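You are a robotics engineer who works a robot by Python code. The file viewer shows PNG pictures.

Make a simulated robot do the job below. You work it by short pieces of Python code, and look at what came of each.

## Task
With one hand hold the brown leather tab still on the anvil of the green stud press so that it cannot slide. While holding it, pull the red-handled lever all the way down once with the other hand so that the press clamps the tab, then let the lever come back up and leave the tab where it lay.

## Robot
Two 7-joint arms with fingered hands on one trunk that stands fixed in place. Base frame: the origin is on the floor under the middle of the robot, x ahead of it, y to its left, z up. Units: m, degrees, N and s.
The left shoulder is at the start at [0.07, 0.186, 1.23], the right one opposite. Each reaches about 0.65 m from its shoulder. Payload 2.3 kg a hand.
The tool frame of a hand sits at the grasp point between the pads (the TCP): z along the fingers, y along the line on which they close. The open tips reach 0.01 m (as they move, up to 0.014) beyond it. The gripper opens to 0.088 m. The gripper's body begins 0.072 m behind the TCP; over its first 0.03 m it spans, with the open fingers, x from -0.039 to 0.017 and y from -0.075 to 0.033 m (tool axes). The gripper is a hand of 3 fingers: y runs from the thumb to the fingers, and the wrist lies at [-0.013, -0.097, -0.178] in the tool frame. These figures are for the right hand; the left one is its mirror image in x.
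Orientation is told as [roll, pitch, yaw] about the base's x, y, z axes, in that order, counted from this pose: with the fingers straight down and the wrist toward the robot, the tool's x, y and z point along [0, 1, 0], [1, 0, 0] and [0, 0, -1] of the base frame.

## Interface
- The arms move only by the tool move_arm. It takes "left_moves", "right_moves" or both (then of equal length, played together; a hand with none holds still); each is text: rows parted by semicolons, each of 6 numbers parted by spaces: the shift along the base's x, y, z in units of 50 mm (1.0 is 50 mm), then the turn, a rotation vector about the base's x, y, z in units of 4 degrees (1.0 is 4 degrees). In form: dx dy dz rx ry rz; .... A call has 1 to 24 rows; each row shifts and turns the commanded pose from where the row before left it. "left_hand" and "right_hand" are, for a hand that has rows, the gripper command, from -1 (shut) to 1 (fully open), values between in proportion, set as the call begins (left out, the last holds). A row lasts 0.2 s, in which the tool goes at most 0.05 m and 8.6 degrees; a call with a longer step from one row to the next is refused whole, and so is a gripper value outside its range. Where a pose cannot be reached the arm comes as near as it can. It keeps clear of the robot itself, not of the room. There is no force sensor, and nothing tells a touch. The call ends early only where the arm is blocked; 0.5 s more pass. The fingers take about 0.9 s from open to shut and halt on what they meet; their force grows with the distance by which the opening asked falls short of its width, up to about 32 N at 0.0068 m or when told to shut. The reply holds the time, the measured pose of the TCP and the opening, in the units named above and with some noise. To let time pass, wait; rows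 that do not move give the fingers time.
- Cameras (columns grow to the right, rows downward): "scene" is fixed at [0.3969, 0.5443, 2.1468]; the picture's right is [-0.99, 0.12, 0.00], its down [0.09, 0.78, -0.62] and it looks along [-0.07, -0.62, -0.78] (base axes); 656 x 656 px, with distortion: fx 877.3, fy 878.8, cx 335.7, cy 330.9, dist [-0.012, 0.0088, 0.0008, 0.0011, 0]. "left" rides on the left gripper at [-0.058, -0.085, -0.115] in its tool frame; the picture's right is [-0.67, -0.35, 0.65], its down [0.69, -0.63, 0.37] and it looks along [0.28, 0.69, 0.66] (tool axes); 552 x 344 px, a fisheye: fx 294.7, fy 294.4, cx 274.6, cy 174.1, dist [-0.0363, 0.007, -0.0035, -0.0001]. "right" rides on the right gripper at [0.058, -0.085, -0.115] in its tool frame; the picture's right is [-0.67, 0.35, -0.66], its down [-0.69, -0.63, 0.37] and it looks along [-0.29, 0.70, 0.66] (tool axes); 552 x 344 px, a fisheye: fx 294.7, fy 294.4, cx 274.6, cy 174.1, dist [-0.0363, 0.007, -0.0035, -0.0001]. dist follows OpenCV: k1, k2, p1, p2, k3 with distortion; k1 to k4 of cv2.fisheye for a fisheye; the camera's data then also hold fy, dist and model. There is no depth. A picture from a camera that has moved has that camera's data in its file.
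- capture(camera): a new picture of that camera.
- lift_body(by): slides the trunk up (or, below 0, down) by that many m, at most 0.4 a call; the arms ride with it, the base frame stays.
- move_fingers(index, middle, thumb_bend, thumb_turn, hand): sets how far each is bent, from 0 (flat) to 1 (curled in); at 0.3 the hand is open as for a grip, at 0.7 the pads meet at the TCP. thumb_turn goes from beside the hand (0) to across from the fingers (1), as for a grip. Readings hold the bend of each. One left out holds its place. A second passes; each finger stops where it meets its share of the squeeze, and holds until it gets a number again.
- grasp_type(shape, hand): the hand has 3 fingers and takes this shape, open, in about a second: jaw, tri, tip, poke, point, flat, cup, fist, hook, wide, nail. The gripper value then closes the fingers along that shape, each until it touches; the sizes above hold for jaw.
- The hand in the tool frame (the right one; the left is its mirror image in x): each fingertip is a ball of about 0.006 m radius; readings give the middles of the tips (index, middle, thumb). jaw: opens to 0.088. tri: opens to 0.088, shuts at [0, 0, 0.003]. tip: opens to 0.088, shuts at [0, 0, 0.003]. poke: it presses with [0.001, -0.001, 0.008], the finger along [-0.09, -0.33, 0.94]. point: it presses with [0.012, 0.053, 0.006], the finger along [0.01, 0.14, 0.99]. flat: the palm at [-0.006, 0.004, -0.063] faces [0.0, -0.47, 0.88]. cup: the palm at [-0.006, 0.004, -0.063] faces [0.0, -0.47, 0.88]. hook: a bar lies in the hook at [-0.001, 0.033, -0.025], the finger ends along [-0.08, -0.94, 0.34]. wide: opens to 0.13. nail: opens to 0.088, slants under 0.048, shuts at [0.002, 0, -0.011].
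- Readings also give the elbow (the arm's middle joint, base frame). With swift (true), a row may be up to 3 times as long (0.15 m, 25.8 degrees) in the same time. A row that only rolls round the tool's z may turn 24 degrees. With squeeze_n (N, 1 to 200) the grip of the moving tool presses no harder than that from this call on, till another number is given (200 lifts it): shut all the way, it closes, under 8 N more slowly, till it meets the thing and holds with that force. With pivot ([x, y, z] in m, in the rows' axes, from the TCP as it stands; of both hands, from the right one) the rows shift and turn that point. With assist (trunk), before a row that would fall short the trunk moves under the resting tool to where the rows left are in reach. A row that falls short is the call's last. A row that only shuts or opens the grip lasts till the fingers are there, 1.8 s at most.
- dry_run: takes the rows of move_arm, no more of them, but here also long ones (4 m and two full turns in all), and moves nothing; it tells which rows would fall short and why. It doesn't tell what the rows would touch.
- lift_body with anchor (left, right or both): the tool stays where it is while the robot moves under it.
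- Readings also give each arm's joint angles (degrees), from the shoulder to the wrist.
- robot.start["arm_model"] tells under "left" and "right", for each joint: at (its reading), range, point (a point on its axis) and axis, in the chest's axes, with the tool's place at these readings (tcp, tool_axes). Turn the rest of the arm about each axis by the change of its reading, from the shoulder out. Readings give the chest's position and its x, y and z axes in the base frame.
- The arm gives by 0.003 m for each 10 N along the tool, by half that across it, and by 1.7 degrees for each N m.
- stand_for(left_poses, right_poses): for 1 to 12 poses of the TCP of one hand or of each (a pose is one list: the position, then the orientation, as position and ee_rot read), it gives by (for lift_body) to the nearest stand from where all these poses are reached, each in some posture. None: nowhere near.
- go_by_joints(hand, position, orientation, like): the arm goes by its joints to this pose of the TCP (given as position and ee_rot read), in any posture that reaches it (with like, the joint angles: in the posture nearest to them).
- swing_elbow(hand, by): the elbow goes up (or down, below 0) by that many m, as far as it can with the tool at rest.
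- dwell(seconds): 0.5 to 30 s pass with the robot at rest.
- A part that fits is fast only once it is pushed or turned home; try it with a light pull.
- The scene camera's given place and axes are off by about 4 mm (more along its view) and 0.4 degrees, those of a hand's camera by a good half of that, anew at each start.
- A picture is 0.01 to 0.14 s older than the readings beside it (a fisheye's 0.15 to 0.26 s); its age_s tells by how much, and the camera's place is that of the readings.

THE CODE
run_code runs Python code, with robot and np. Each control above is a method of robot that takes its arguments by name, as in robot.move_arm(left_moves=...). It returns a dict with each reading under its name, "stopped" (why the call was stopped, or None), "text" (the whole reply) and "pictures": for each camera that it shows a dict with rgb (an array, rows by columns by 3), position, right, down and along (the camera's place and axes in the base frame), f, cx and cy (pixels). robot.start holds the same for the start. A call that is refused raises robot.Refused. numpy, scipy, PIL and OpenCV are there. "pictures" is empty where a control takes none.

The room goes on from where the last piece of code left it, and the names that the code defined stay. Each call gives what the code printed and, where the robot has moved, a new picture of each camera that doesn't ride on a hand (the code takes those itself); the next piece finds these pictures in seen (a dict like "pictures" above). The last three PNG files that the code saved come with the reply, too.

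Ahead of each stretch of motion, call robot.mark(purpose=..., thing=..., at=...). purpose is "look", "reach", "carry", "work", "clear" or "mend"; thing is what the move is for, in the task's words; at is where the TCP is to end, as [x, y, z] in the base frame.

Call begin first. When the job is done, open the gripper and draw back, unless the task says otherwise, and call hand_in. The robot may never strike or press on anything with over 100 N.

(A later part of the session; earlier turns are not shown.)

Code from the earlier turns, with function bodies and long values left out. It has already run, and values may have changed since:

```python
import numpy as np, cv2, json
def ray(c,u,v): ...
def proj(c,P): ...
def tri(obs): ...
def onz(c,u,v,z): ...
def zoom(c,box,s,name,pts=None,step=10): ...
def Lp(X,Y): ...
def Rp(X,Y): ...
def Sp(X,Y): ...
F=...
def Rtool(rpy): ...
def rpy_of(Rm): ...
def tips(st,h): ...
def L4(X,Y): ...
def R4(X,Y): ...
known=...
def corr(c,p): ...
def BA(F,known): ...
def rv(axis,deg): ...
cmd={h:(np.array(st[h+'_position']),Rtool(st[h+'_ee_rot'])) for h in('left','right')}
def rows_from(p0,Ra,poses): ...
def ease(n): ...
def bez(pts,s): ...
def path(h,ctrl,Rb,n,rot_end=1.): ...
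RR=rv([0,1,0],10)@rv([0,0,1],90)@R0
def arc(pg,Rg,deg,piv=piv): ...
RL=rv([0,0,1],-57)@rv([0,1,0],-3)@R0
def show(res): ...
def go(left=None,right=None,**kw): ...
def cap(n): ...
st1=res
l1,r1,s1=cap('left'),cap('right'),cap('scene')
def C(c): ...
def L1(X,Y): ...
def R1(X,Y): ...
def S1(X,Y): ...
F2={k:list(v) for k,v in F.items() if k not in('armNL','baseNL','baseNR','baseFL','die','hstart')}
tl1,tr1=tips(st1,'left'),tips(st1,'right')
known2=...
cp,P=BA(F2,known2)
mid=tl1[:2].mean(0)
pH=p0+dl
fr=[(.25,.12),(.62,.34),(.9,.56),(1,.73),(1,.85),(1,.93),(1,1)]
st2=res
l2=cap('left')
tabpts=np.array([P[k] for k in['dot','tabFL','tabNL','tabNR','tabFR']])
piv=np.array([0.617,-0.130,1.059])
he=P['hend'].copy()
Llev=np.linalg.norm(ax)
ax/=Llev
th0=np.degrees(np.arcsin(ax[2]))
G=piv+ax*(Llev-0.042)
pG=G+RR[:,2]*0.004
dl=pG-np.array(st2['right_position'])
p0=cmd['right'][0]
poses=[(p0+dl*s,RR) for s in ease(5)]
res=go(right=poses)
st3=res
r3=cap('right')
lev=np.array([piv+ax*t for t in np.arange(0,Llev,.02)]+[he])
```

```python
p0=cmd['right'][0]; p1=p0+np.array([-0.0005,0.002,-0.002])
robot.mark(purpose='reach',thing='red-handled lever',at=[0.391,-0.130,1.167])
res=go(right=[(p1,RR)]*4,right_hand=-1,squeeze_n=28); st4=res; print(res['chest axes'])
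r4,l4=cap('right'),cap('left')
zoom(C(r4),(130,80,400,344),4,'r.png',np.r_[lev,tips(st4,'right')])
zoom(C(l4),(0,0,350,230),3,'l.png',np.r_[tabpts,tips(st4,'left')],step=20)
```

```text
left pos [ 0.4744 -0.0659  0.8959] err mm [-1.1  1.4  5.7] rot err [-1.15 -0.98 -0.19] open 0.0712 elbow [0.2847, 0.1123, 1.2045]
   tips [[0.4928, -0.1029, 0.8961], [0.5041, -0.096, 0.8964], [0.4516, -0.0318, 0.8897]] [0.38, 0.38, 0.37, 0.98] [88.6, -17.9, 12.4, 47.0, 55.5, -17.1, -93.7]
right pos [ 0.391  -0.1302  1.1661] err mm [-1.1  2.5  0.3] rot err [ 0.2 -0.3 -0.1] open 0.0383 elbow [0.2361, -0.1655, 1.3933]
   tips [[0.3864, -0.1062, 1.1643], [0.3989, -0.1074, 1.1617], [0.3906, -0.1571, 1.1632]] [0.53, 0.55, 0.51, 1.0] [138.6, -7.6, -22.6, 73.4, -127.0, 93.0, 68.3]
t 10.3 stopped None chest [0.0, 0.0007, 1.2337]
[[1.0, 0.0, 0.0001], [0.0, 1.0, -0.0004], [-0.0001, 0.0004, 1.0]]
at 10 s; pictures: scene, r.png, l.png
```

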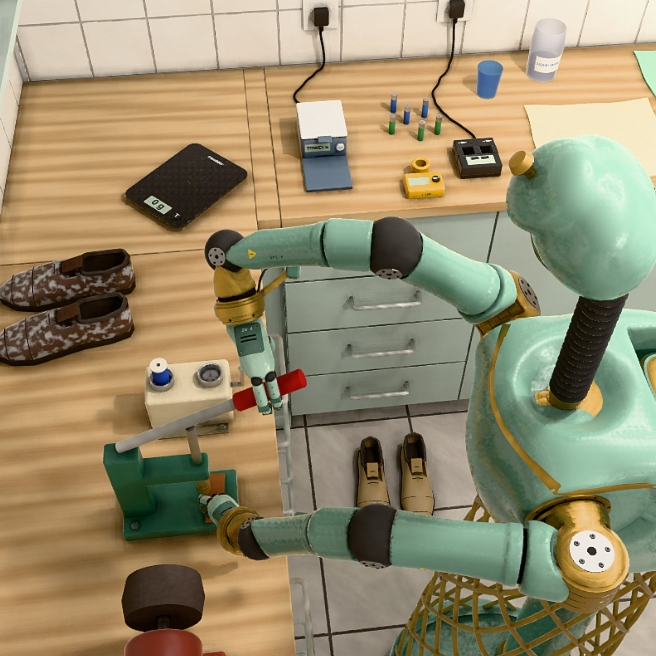

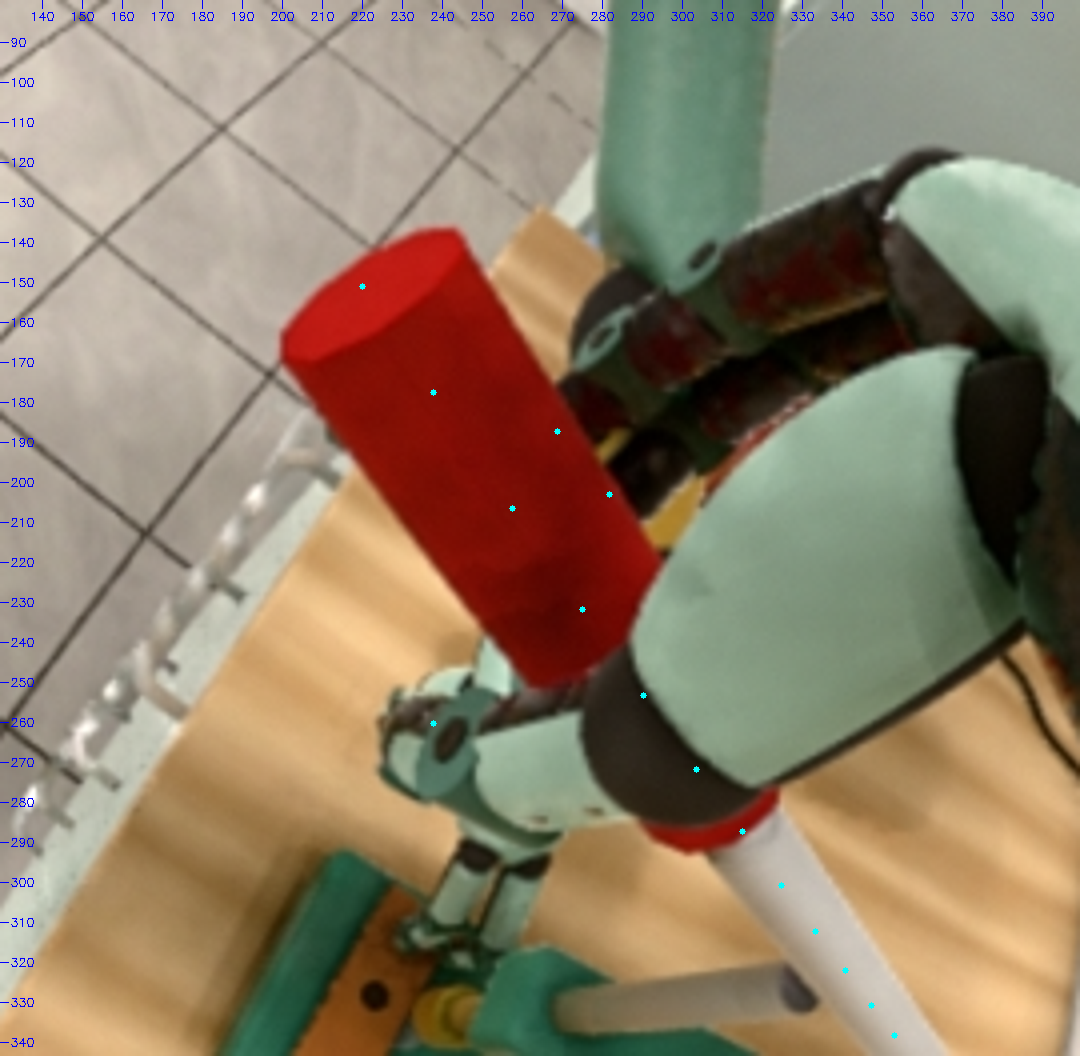

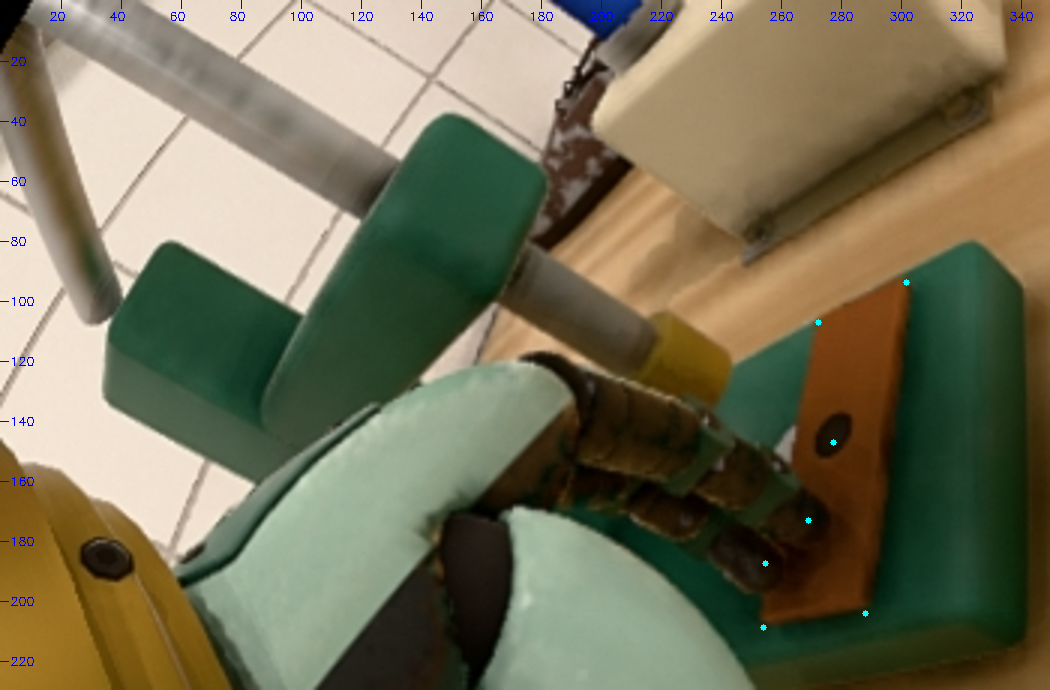

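```python
print(res['text'])
x=robot.capture(camera='right'); print(x['text'],x['taken'])
r5=cap('right'); s5=cap('scene')
zoom(C(r5),(130,80,400,344),4,'r.png')
zoom(C(s5),(220,330,320,430),9,'a.png')
```

```text
time: 10.3
left_position: [0.4744, -0.0659, 0.8959]
left_ee_rot: [0.2, -4.5, -57.2]
left_opening: 0.0712
left_shape: jaw
left_bend: [0.38, 0.38, 0.37, 0.98]
left_fingertips: [[-0.0046, 0.041, 0.003], [0.0086, 0.0413, 0.0028], [-0.0007, -0.0414, 0.003]]
left_joint angles: [88.6, -17.9, 12.4, 47.0, 55.5, -17.1, -93.7]
left_elbow: [0.2847, 0.1123, 1.2045]
right_position: [0.391, -0.1302, 1.1661]
right_ee_rot: [9.7, -0.2, 89.9]
right_opening: 0.0383
right_shape: jaw
right_bend: [0.53, 0.55, 0.51, 1.0]
right_fingertips: [[0.0043, 0.024, 0.0026], [-0.0085, 0.0228, 0.0031], [-0.0001, -0.0269, 0.0028]]
right_joint angles: [138.6, -7.6, -22.6, 73.4, -127.0, 93.0, 68.3]
right_elbow: [0.2361, -0.1655, 1.3933]
right joints allow a turn about the tool's z of: [30.0, -30.0]
trunk travel left (down, up): [-0.788, 0.052]
chest position: [0.0, 0.0007, 1.2337]
chest axes: [[1.0, 0.0, 0.0001], [0.0, 1.0, -0.0004], [-0.0001, 0.0004, 1.0]]
taken
at 11 s; pictures: r.png, a.png
```

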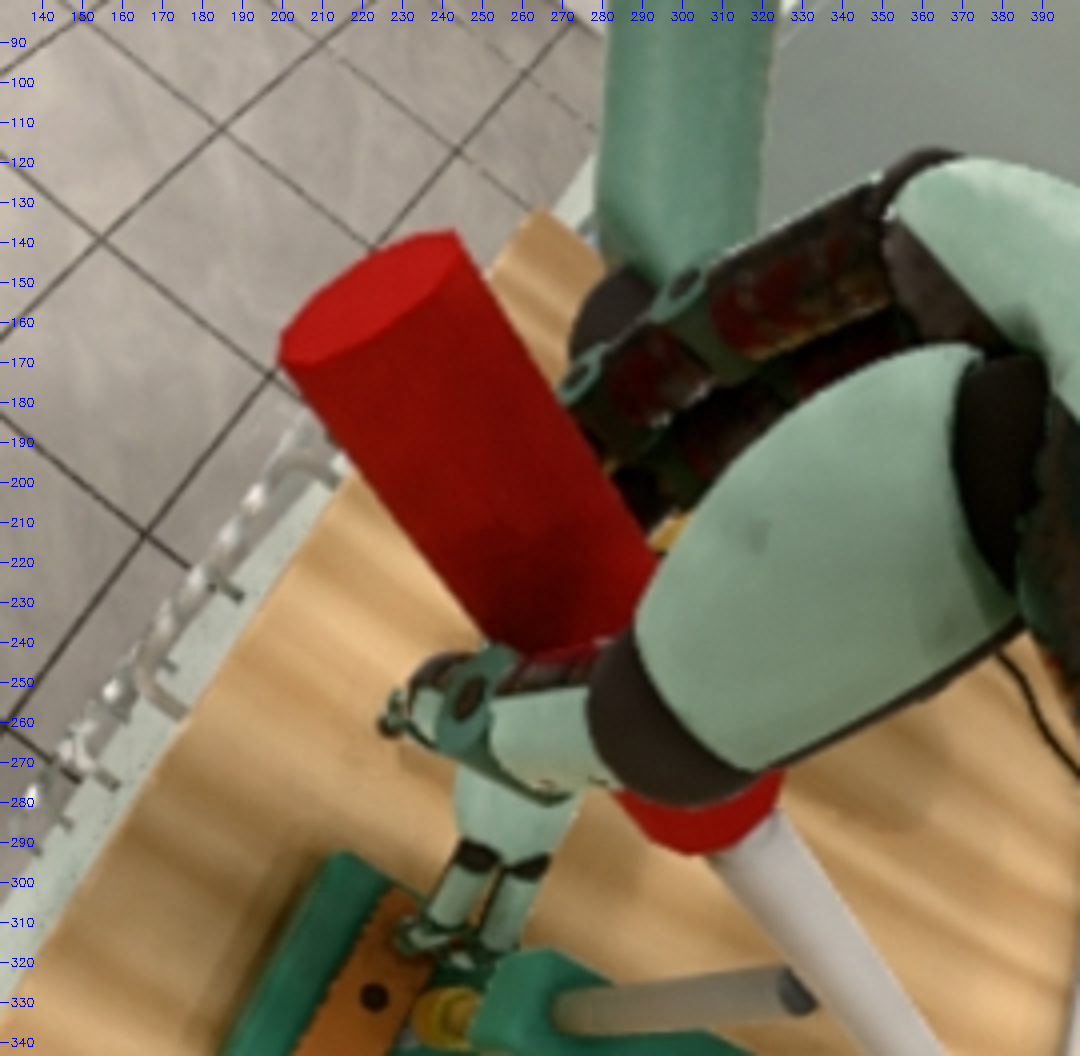

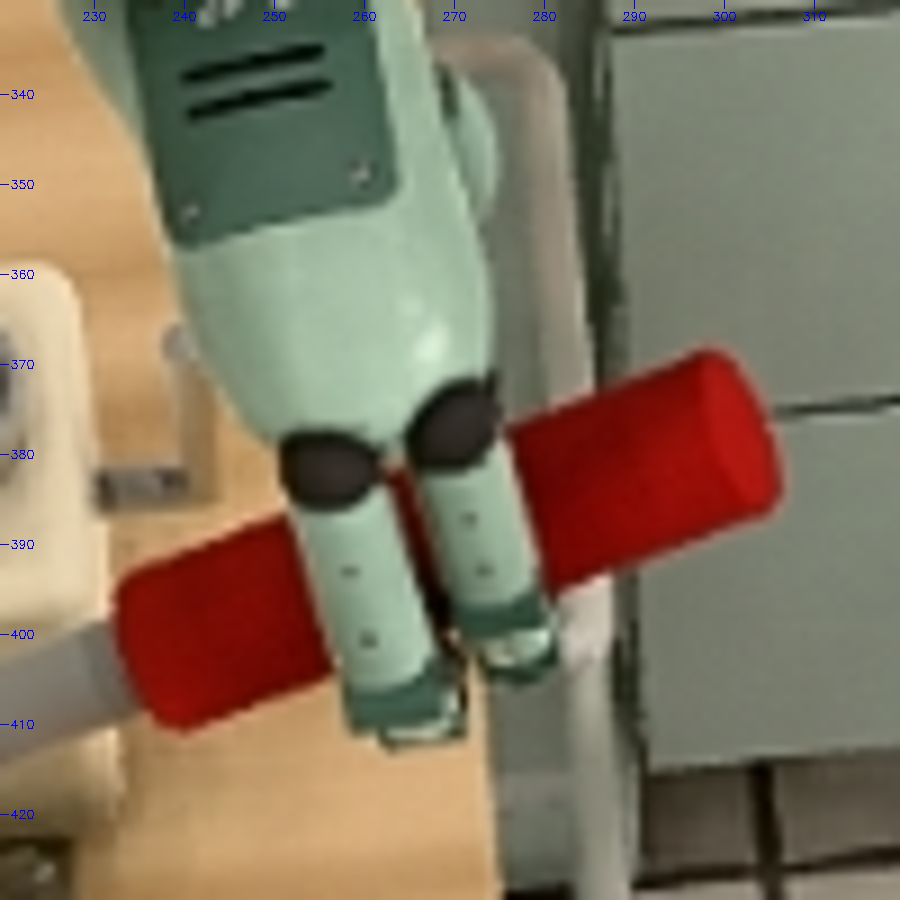

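```python
g_meas=np.array(st4['right_position']); g_cmd=cmd['right'][0].copy()
def lever(deg):
    p,Rm=arc(g_meas,RR,deg,piv); return (p+(g_cmd-g_meas),Rm)
robot.mark(purpose='work',thing='red-handled lever',at=[float(x) for x in arc(g_meas,RR,15,piv)[0].round(3)])
res=go(right=[lever(11*s) for s in ease(7)]); st6=res; print(res['chest axes'])
r6,l6=cap('right'),cap('left')
ramline=np.array([[0.5115,-0.130,z] for z in np.arange(0.887,0.93,.005)])
zoom(C(r6),(130,80,400,344),4,'r.png')
zoom(C(l6),(170,50,350,230),6,'l.png',np.r_[tabpts,ramline])
```

```text
left pos [ 0.4744 -0.0659  0.8958] err mm [-1.1  1.4  5.6] rot err [-0.9  -0.82 -0.19] open 0.0711 elbow [0.2847, 0.1123, 1.2045]
   tips [[0.4928, -0.1029, 0.8958], [0.5041, -0.096, 0.8961], [0.4516, -0.0318, 0.8898]] [0.38, 0.38, 0.37, 0.98] [88.6, -17.9, 12.4, 47.0, 55.5, -17.1, -93.7]
right pos [ 0.3739 -0.1303  1.1198] err mm [-2.   2.4 -0.9] rot err [-0.   0.   0.1] open 0.0 elbow [0.219, -0.1515, 1.4072]
   tips [[0.3689, -0.1275, 1.1166], [0.3822, -0.128, 1.1181], [0.3751, -0.1343, 1.1177]] [0.71, 0.71, 0.71, 1.0] [145.2, -10.3, -20.5, 98.1, -121.1, 74.9, 47.1]
t 12.9 stopped None chest [0.0, 0.0004, 1.2337]
[[1.0, 0.0001, 0.0001], [-0.0001, 1.0, -0.0002], [-0.0001, 0.0002, 1.0]]
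at 13 s; pictures: scene, r.png, l.png
```

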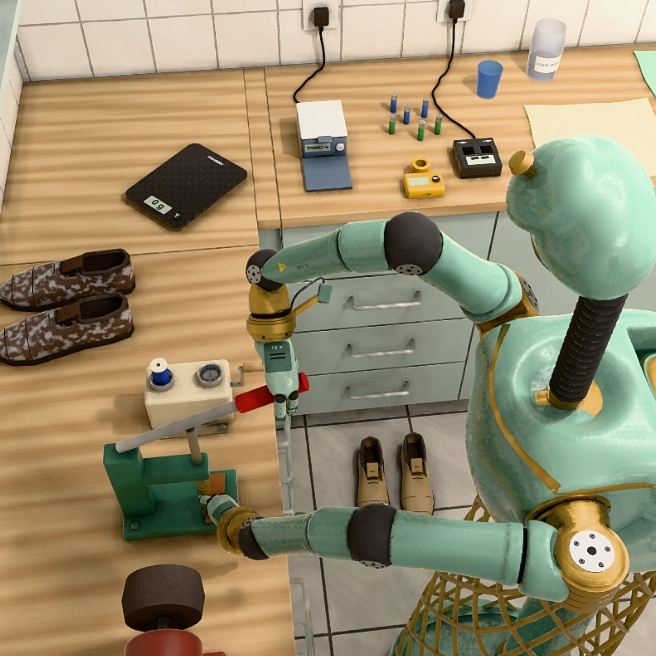

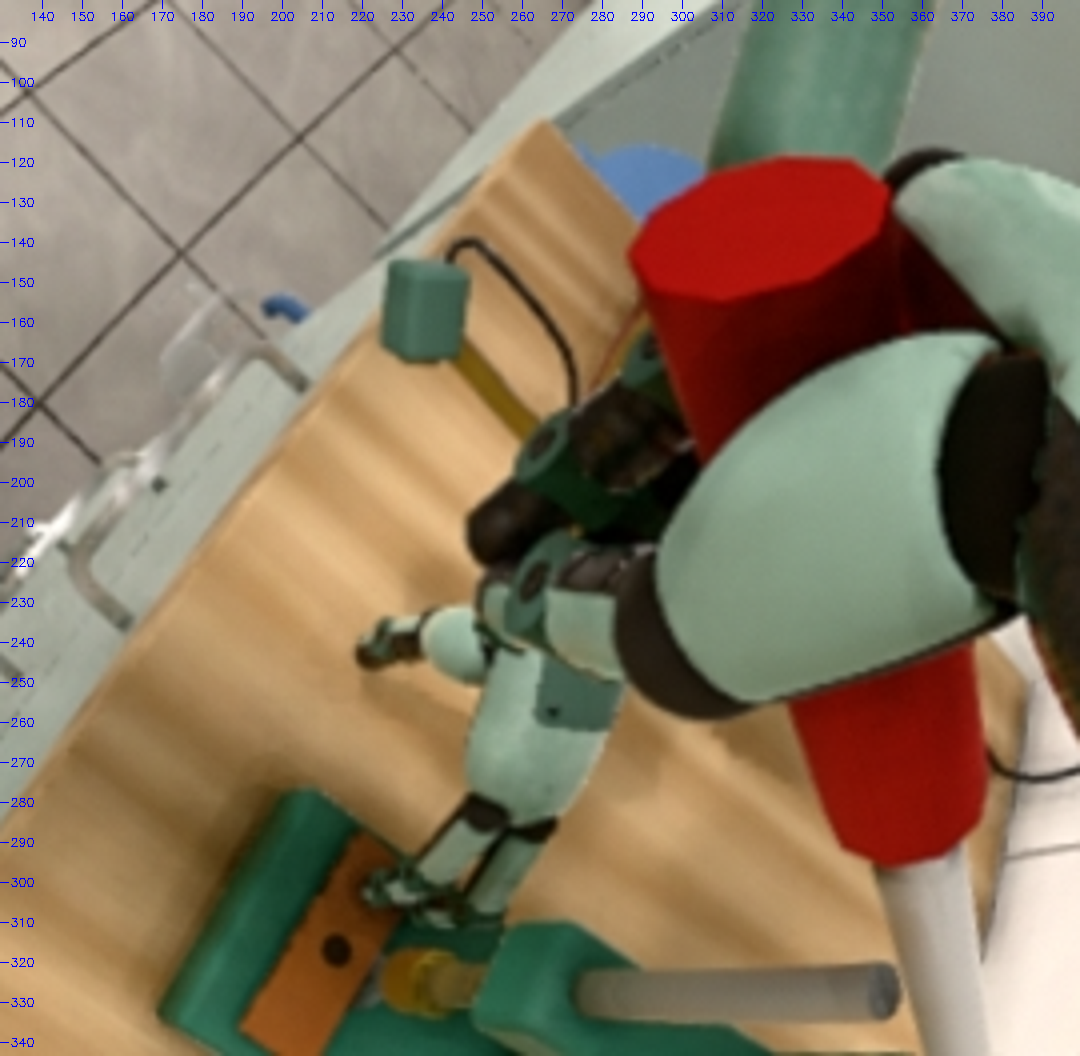

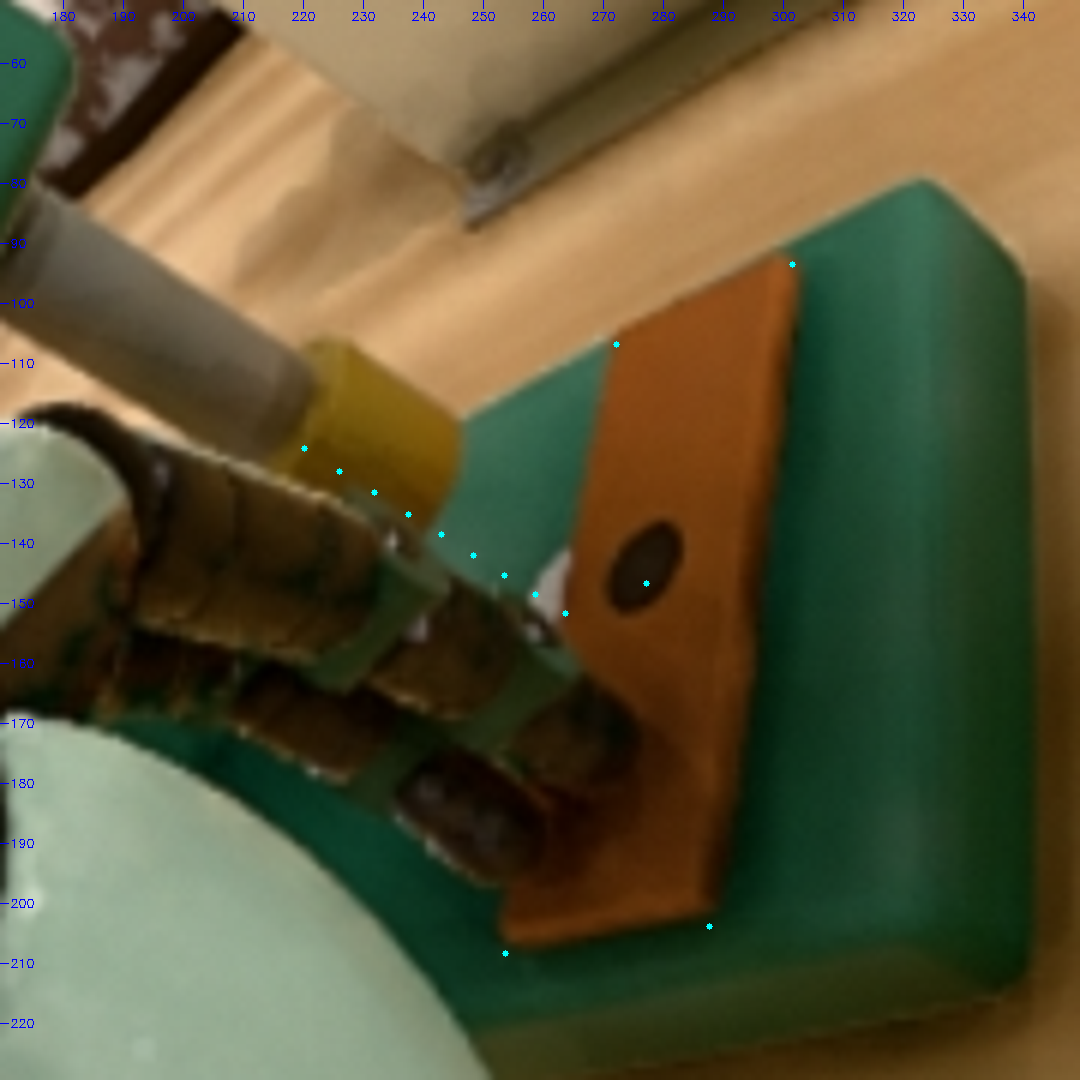

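```python
s6=cap('scene'); r6,l6=cap('right'),cap('left')
def levpts(th): 
    a=np.array([-np.cos(np.radians(th)),0,np.sin(np.radians(th))]); return piv+a*Llev
def red_end(c):
    im=c['rgb'].astype(int); m=(im[...,0]>110)&(im[...,0]>2.5*im[...,1])&(im[...,0]>2.5*im[...,2])
    m[:340]=0;m[520:]=0;m[:,:200]=0;m[:,340:]=0
    v,u=np.nonzero(m); return u,v
for c in(s1,s6):
    u,v=red_end(c); k=u<u.min()+10; k2=u>u.max()-10; print(u[k].mean(),v[k].mean(),u[k2].mean(),v[k2].mean())
for th in(26.16,25,24,23,22): print(th,proj(C(s6),levpts(th)).round(1))
def die_mask(c):
    hsv=cv2.cvtColor(c['rgb'],cv2.COLOR_RGB2HSV); m=(hsv[...,0]>=19)&(hsv[...,0]<=28)&(hsv[...,1]>185)
    m[:90]=0;m[175:]=0;m[:,:200]=0;m[:,290:]=0
    v,u=np.nonzero(m); return u,v
for c in(l4,l6):
    u,v=die_mask(c); s=u*.85+v*.53; print(len(u),np.percentile(s,[1,99]),v.min(),u.max())
print([(round(z,3),(proj(C(l6),[0.5115,-0.13,z])[0]@[.85,.53]).round(1)) for z in np.arange(.887,.935,.005)])
zoom(C(s6),(100,330,330,540),5,'a.png',np.array([levpts(t) for t in(26.16,24,22,20)]))
```

```text
238.0909090909091 400.5090909090909 299.85185185185185 379.3888888888889
240.2709677419355 402.3483870967742 304.07207207207205 382.64864864864865
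26.16 [[301.2 377.3]]
25 [[303.2 379.4]]
24 [[304.8 381.3]]
23 [[306.4 383.1]]
22 [[308. 385.]]
1301 [244.01 320.34] 106 276
1262 [245.3981 320.0019] 108 275
[(np.float64(0.887), np.float64(304.7)), (np.float64(0.892), np.float64(298.7)), (np.float64(0.897), np.float64(292.7)), (np.float64(0.902), np.float64(286.4)), (np.float64(0.907), np.float64(280.1)), (np.float64(0.912), np.float64(273.5)), (np.float64(0.917), np.float64(266.9)), (np.float64(0.922), np.float64(260.1)), (np.float64(0.927), np.float64(253.1)), (np.float64(0.932), np.float64(246.0))]
at 13 s; pictures: a.png
```

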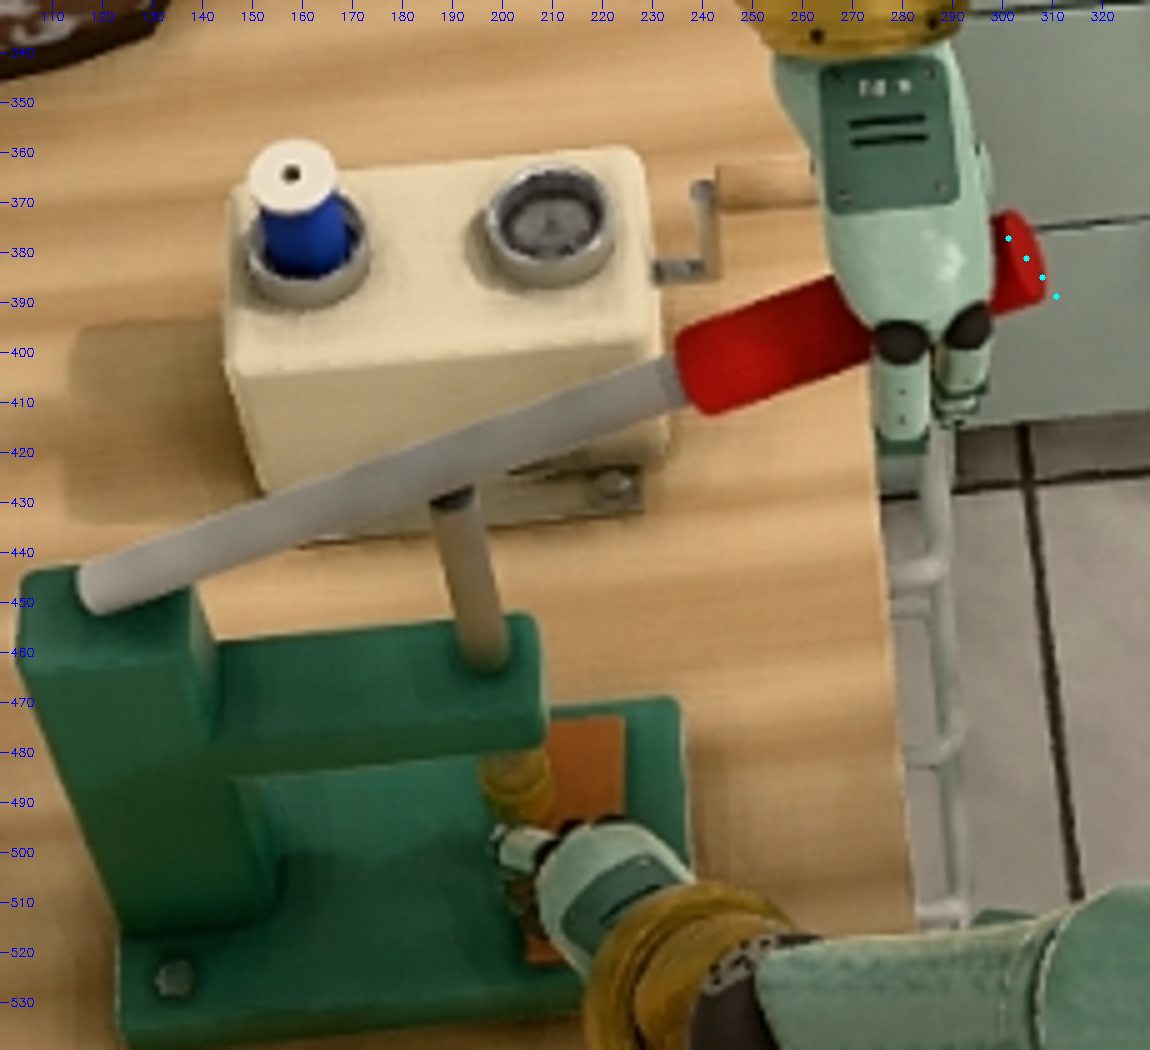

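```python
robot.mark(purpose='work',thing='red-handled lever',at=[float(x) for x in arc(g_meas,RR,23,piv)[0].round(3)])
res=go(right=[lever(11+12*s) for s in ease(7)]); st7=res; print(res['chest axes'])
r7,l7,s7=cap('right'),cap('left'),cap('scene')
zoom(C(r7),(130,80,400,344),4,'r.png')
zoom(C(l7),(170,50,350,230),6,'l.png',np.r_[tabpts,ramline])
zoom(C(s7),(100,330,350,540),4,'a.png',np.array([levpts(t) for t in(26.16,20,15,12,10,5,0)]))
```

```text
left pos [ 0.4747 -0.0662  0.8958] err mm [-0.8  1.1  5.6] rot err [-0.84 -0.9  -0.08] open 0.071 elbow [0.2869, 0.1122, 1.2024]
   tips [[0.4932, -0.1032, 0.8958], [0.5044, -0.0963, 0.8961], [0.4518, -0.0321, 0.8898]] [0.38, 0.38, 0.37, 0.98] [89.3, -17.7, 12.8, 47.9, 55.6, -16.8, -94.0]
right pos [ 0.3675 -0.1309  1.0702] err mm [-0.8  1.8  1.2] rot err [ 0.2 -0.1  0.3] open 0.0 elbow [0.2143, -0.1709, 1.4089]
   tips [[0.3617, -0.1364, 1.0697], [0.3747, -0.1299, 1.0704], [0.3659, -0.1242, 1.0723]] [0.74, 0.72, 0.78, 1.0] [146.2, -5.4, -14.7, 115.8, -109.0, 55.4, 21.0]
t 14.8 stopped None chest [-0.0003, -0.0001, 1.2311]
[[1.0, 0.0, 0.0001], [0.0, 1.0, 0.0005], [-0.0001, -0.0005, 1.0]]
at 15 s; pictures: scene, r.png, l.png, a.png
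```

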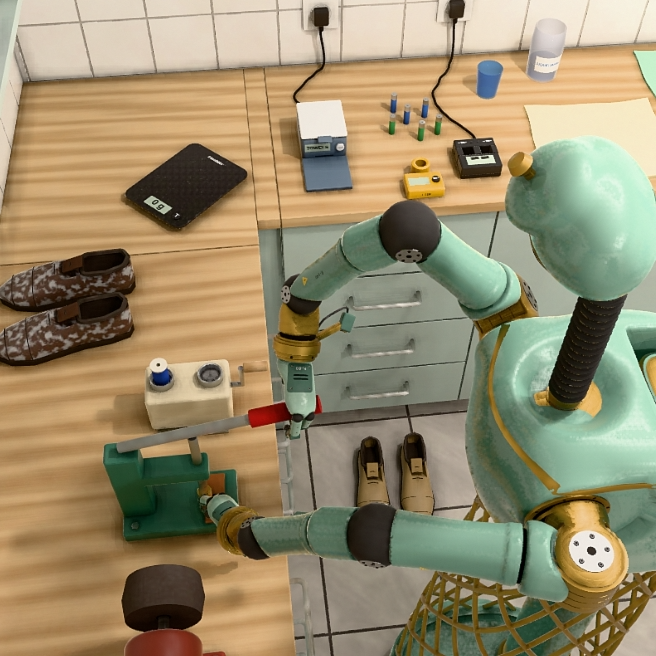

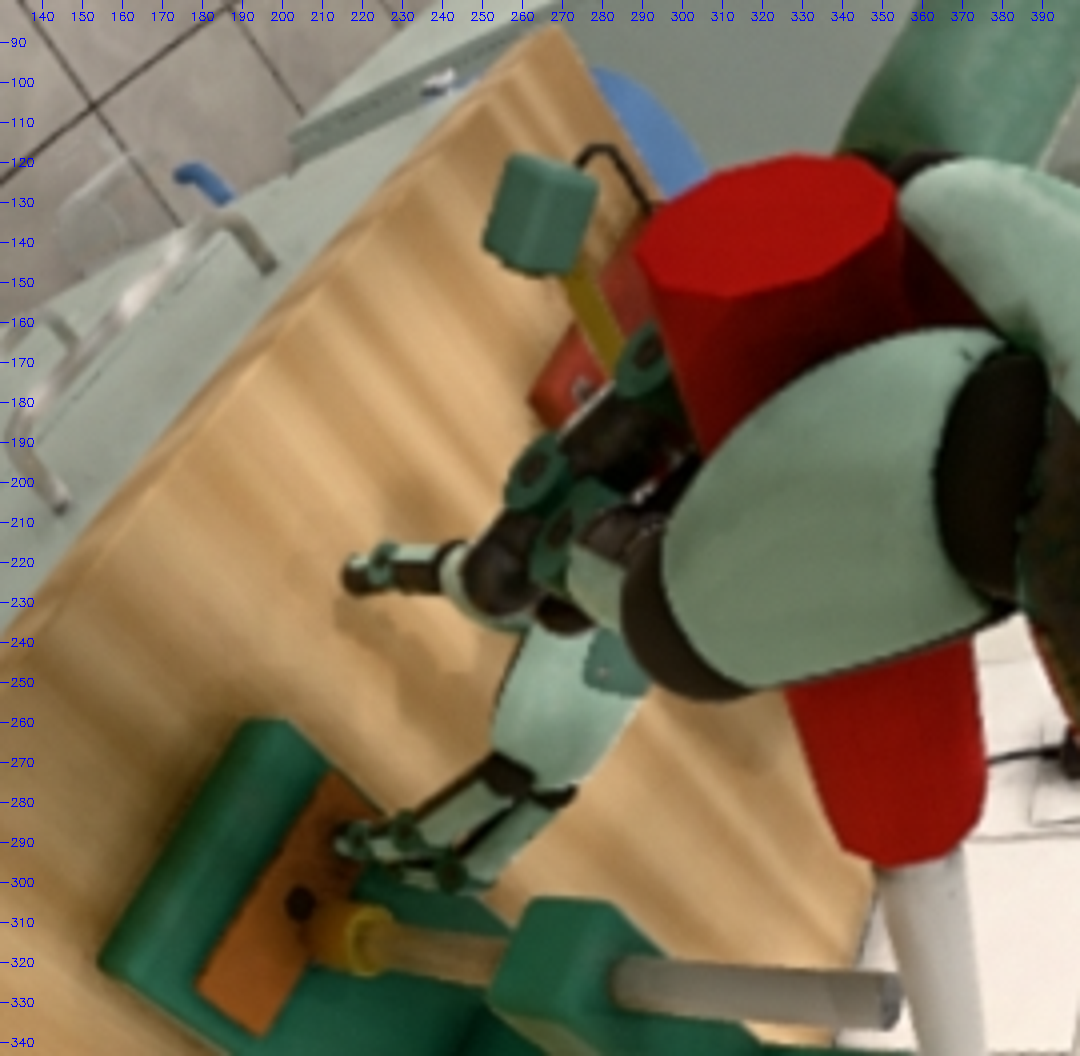

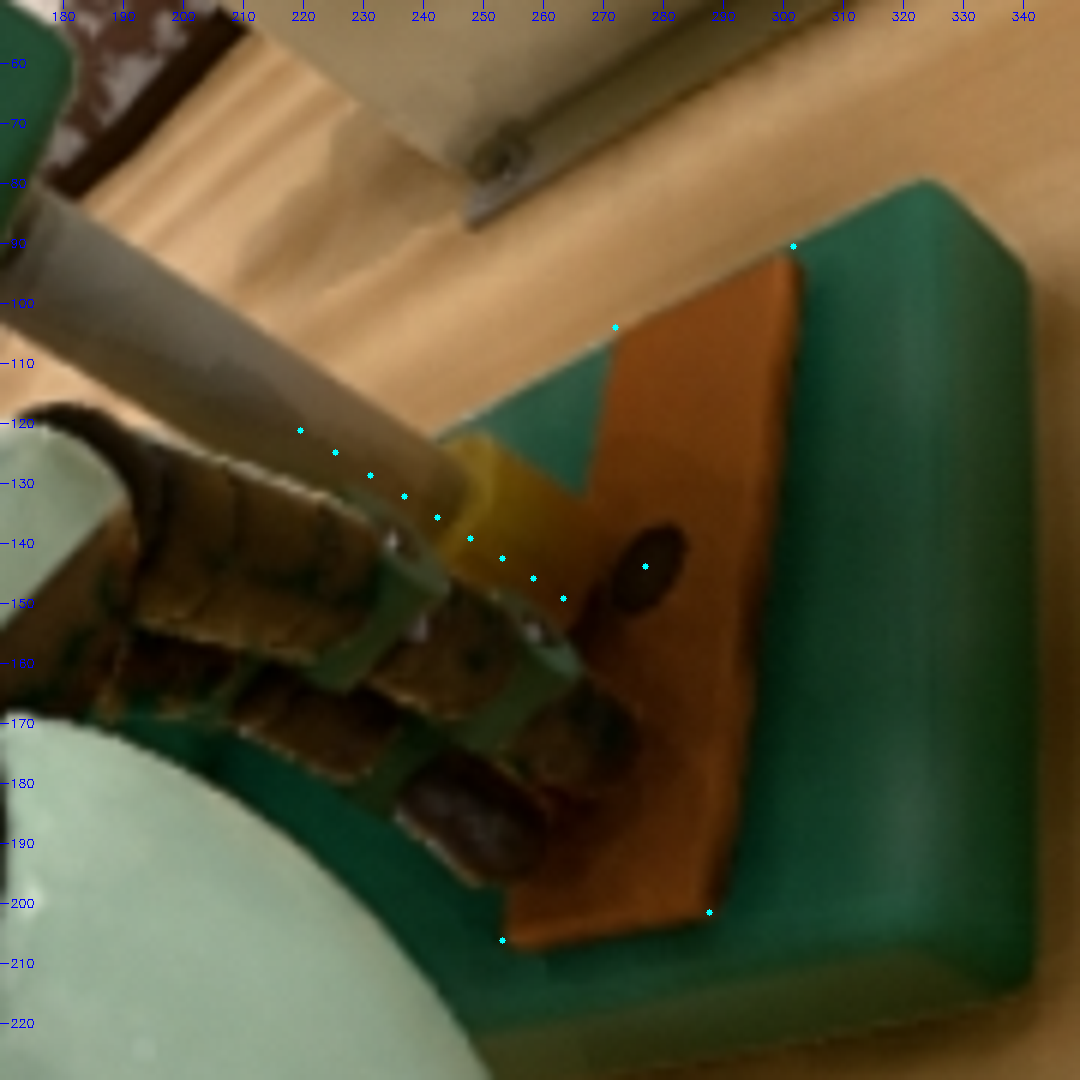

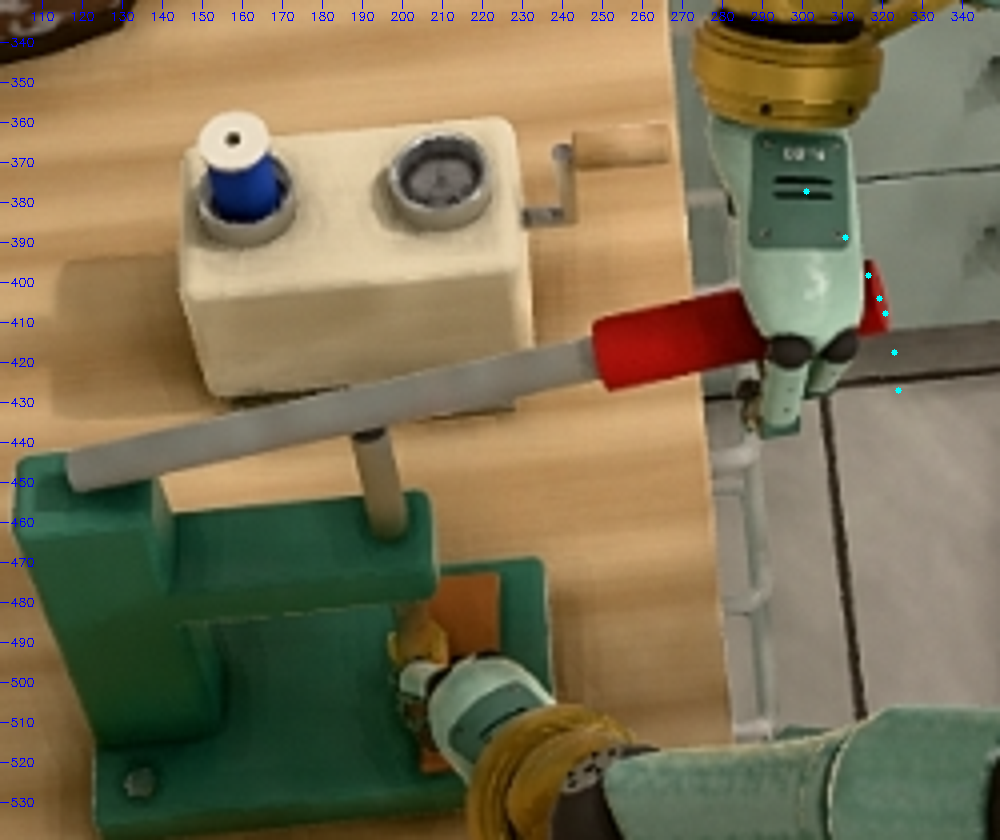

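```python
robot.mark(purpose='work',thing='red-handled lever',at=[float(x) for x in arc(g_meas,RR,25,piv)[0].round(3)])
res=go(right=[lever(23+2*s) for s in (.35,.7,1)]); st8=res; print(res['chest axes'])
r8,l8,s8=cap('right'),cap('left'),cap('scene')
for c in(s1,s6,s7,s8):
    u,v=red_end(c); k=u<u.min()+10; print(u[k].mean(),v[k].mean())
zoom(C(r8),(130,80,400,344),4,'r.png')
zoom(C(l8),(170,50,350,230),6,'l.png')
zoom(C(s8),(100,330,350,540),4,'a.png',np.array([levpts(t) for t in(26.16,20,15,12,10,5,0)]))
```

```text
left pos [ 0.4757 -0.0654  0.8971] err mm [0.2 1.9 6.9] rot err [-1.12 -0.84 -0.19] open 0.0715 elbow [0.2869, 0.1122, 1.2024]
   tips [[0.4941, -0.1024, 0.8972], [0.5054, -0.0955, 0.8975], [0.4529, -0.0313, 0.8909]] [0.38, 0.38, 0.37, 0.98] [89.3, -17.7, 12.8, 47.9, 55.6, -16.9, -94.0]
right pos [ 0.367  -0.1299  1.0616] err mm [-1.   2.8  1.3] rot err [0.2 0.3 0.1] open 0.0 elbow [0.2209, -0.175, 1.4076]
   tips [[0.3612, -0.1354, 1.061], [0.3742, -0.1289, 1.062], [0.3654, -0.1232, 1.0637]] [0.74, 0.72, 0.78, 1.0] [145.5, -4.0, -14.0, 117.6, -106.2, 53.1, 16.2]
t 15.8 stopped None chest [-0.0004, 0.0018, 1.2306]
[[1.0, 0.0001, 0.0003], [-0.0001, 1.0, -0.0003], [-0.0003, 0.0003, 1.0]]
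238.0909090909091 400.5090909090909
240.2709677419355 402.3483870967742
253.075 416.98125
254.7719298245614 419.32748538011697
at 16 s; pictures: scene, r.png, l.png, a.png
```

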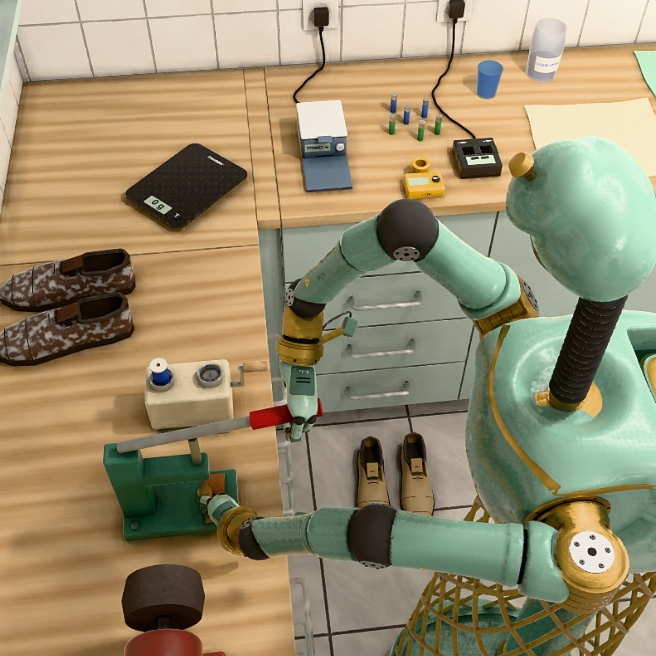

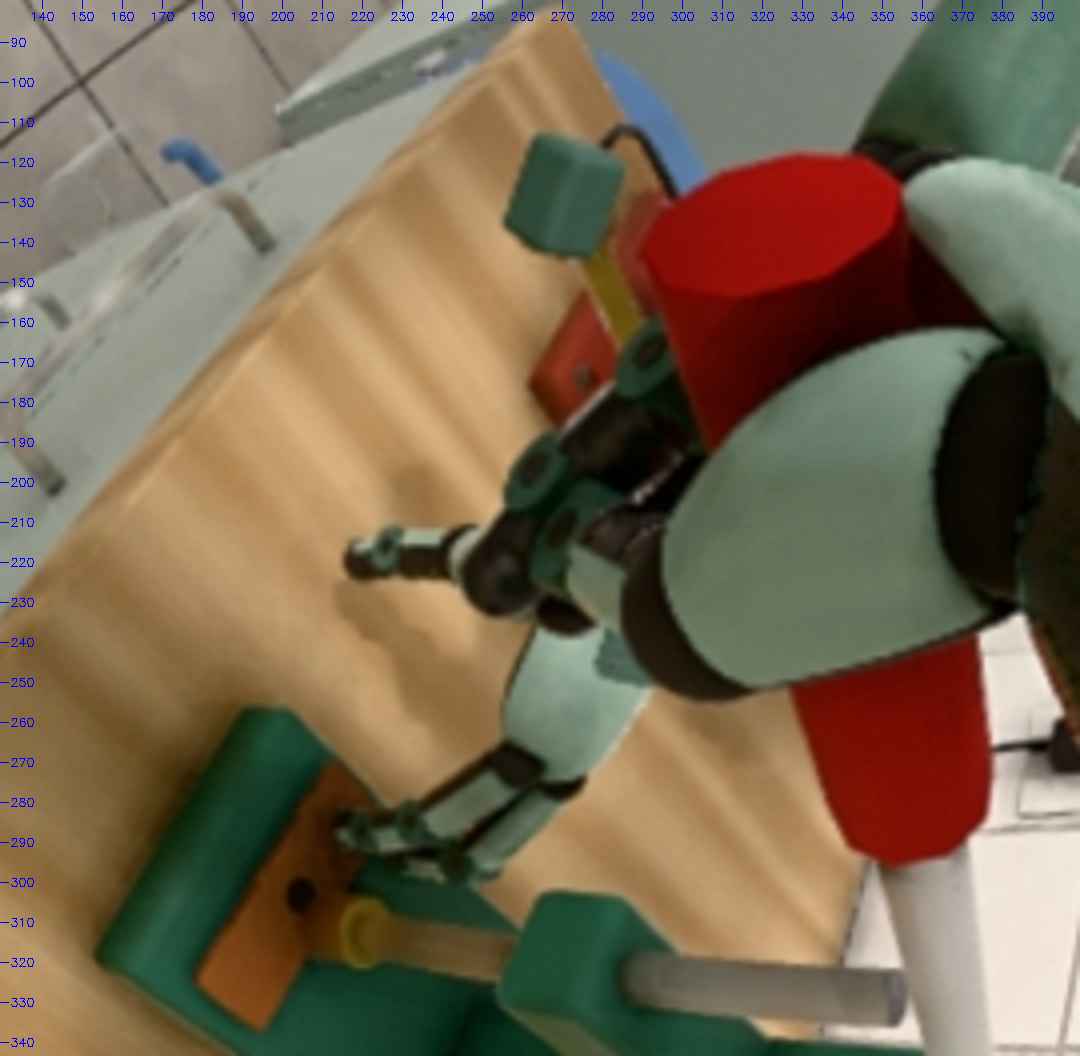

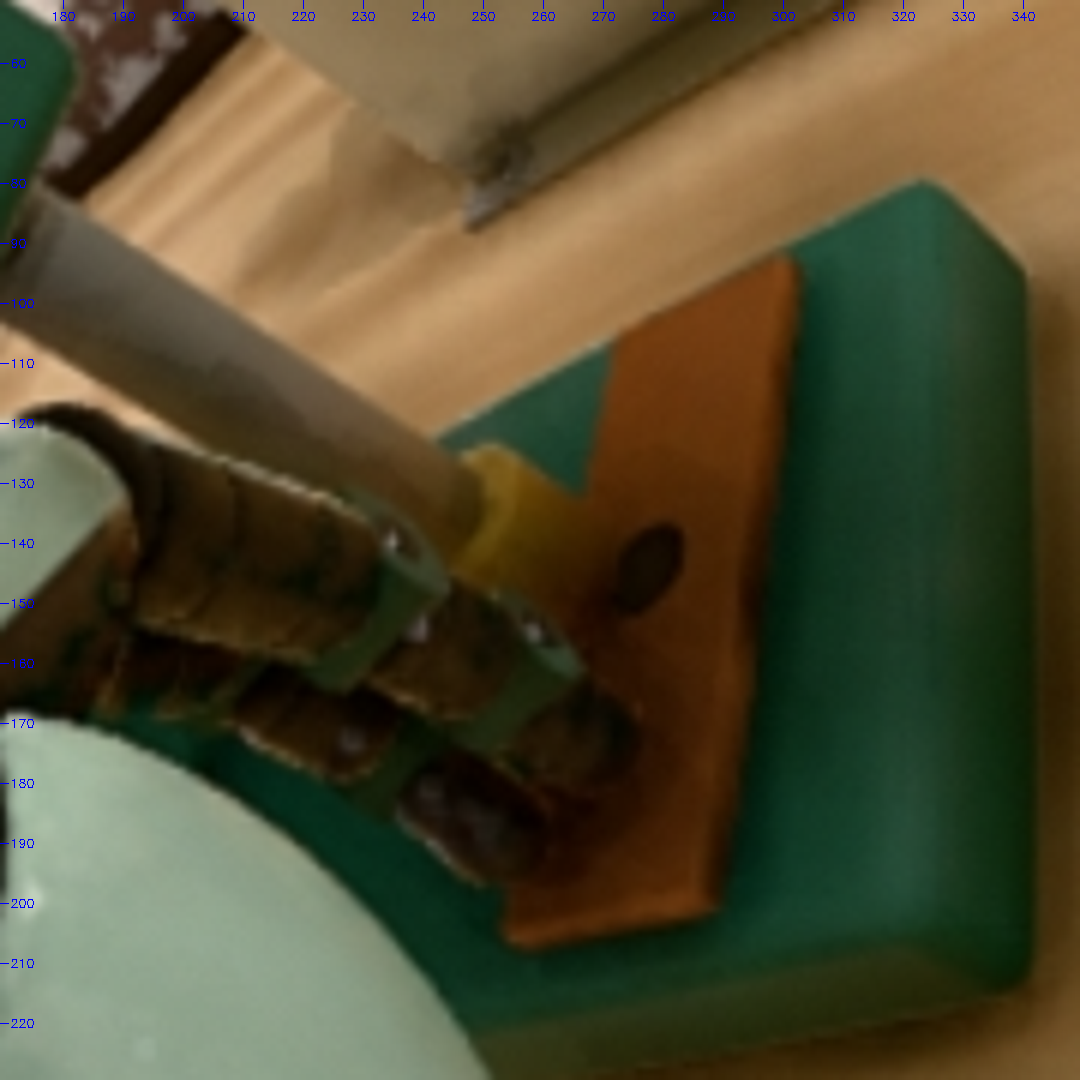

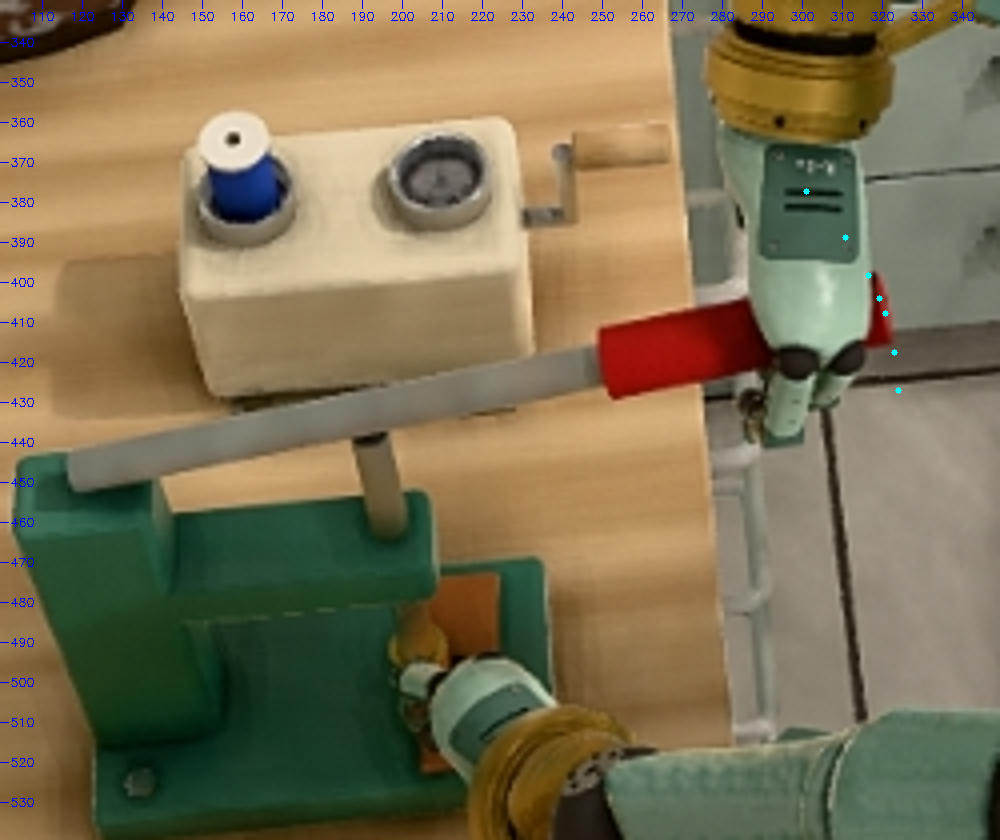

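```python
robot.mark(purpose='work',thing='red-handled lever',at=[float(x) for x in arc(g_meas,RR,27.5,piv)[0].round(3)])
res=go(right=[lever(25+2.5*s) for s in (.35,.7,1)]); st9=res; print(res['chest axes'])
r9,l9,s9=cap('right'),cap('left'),cap('scene')
for c in(s1,s6,s7,s8,s9):
    u,v=red_end(c); k=u<u.min()+10; print(u[k].mean(),v[k].mean())
zoom(C(r9),(130,80,400,344),4,'r.png')
zoom(C(l9),(170,50,350,230),6,'l.png')
zoom(C(s9),(100,330,350,540),4,'a.png',np.array([levpts(t) for t in(26.16,20,15,12,10,5,0)]))
```

```text
left pos [ 0.4782 -0.0675  0.8961] err mm [ 2.7 -0.2  5.9] rot err [-1.66 -1.31 -0.39] open 0.0727 elbow [0.285, 0.1135, 1.2061]
   tips [[0.4965, -0.1046, 0.8967], [0.5098, -0.0979, 0.8962], [0.4555, -0.0334, 0.8894]] [0.38, 0.37, 0.37, 0.98] [89.7, -16.8, 14.8, 48.9, 55.8, -15.9, -96.0]
right pos [ 0.366  -0.1304  1.0608] err mm [-2.2  2.3 11.5] rot err [ 0.71  2.5  -0.38] open 0.0 elbow [0.2165, -0.1823, 1.4074]
   tips [[0.3619, -0.1368, 1.0601], [0.3733, -0.1295, 1.0612], [0.3651, -0.1244, 1.0638]] [0.74, 0.72, 0.78, 1.0] [146.1, -3.5, -13.7, 118.9, -105.2, 52.5, 14.9]
t 17.1 stopped stopped in row 3 (right hand): the arm was blocked; the commanded pose is now the measured one chest [0.0023, 0.0005, 1.2297]
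[[1.0, -0.0002, -0.0019], [0.0002, 1.0, 0.0001], [0.0019, -0.0001, 1.0]]
238.0909090909091 400.5090909090909
240.2709677419355 402.3483870967742
253.075 416.98125
254.7719298245614 419.32748538011697
254.75 419.3662790697674
at 17 s; pictures: scene, r.png, l.png, a.png
```

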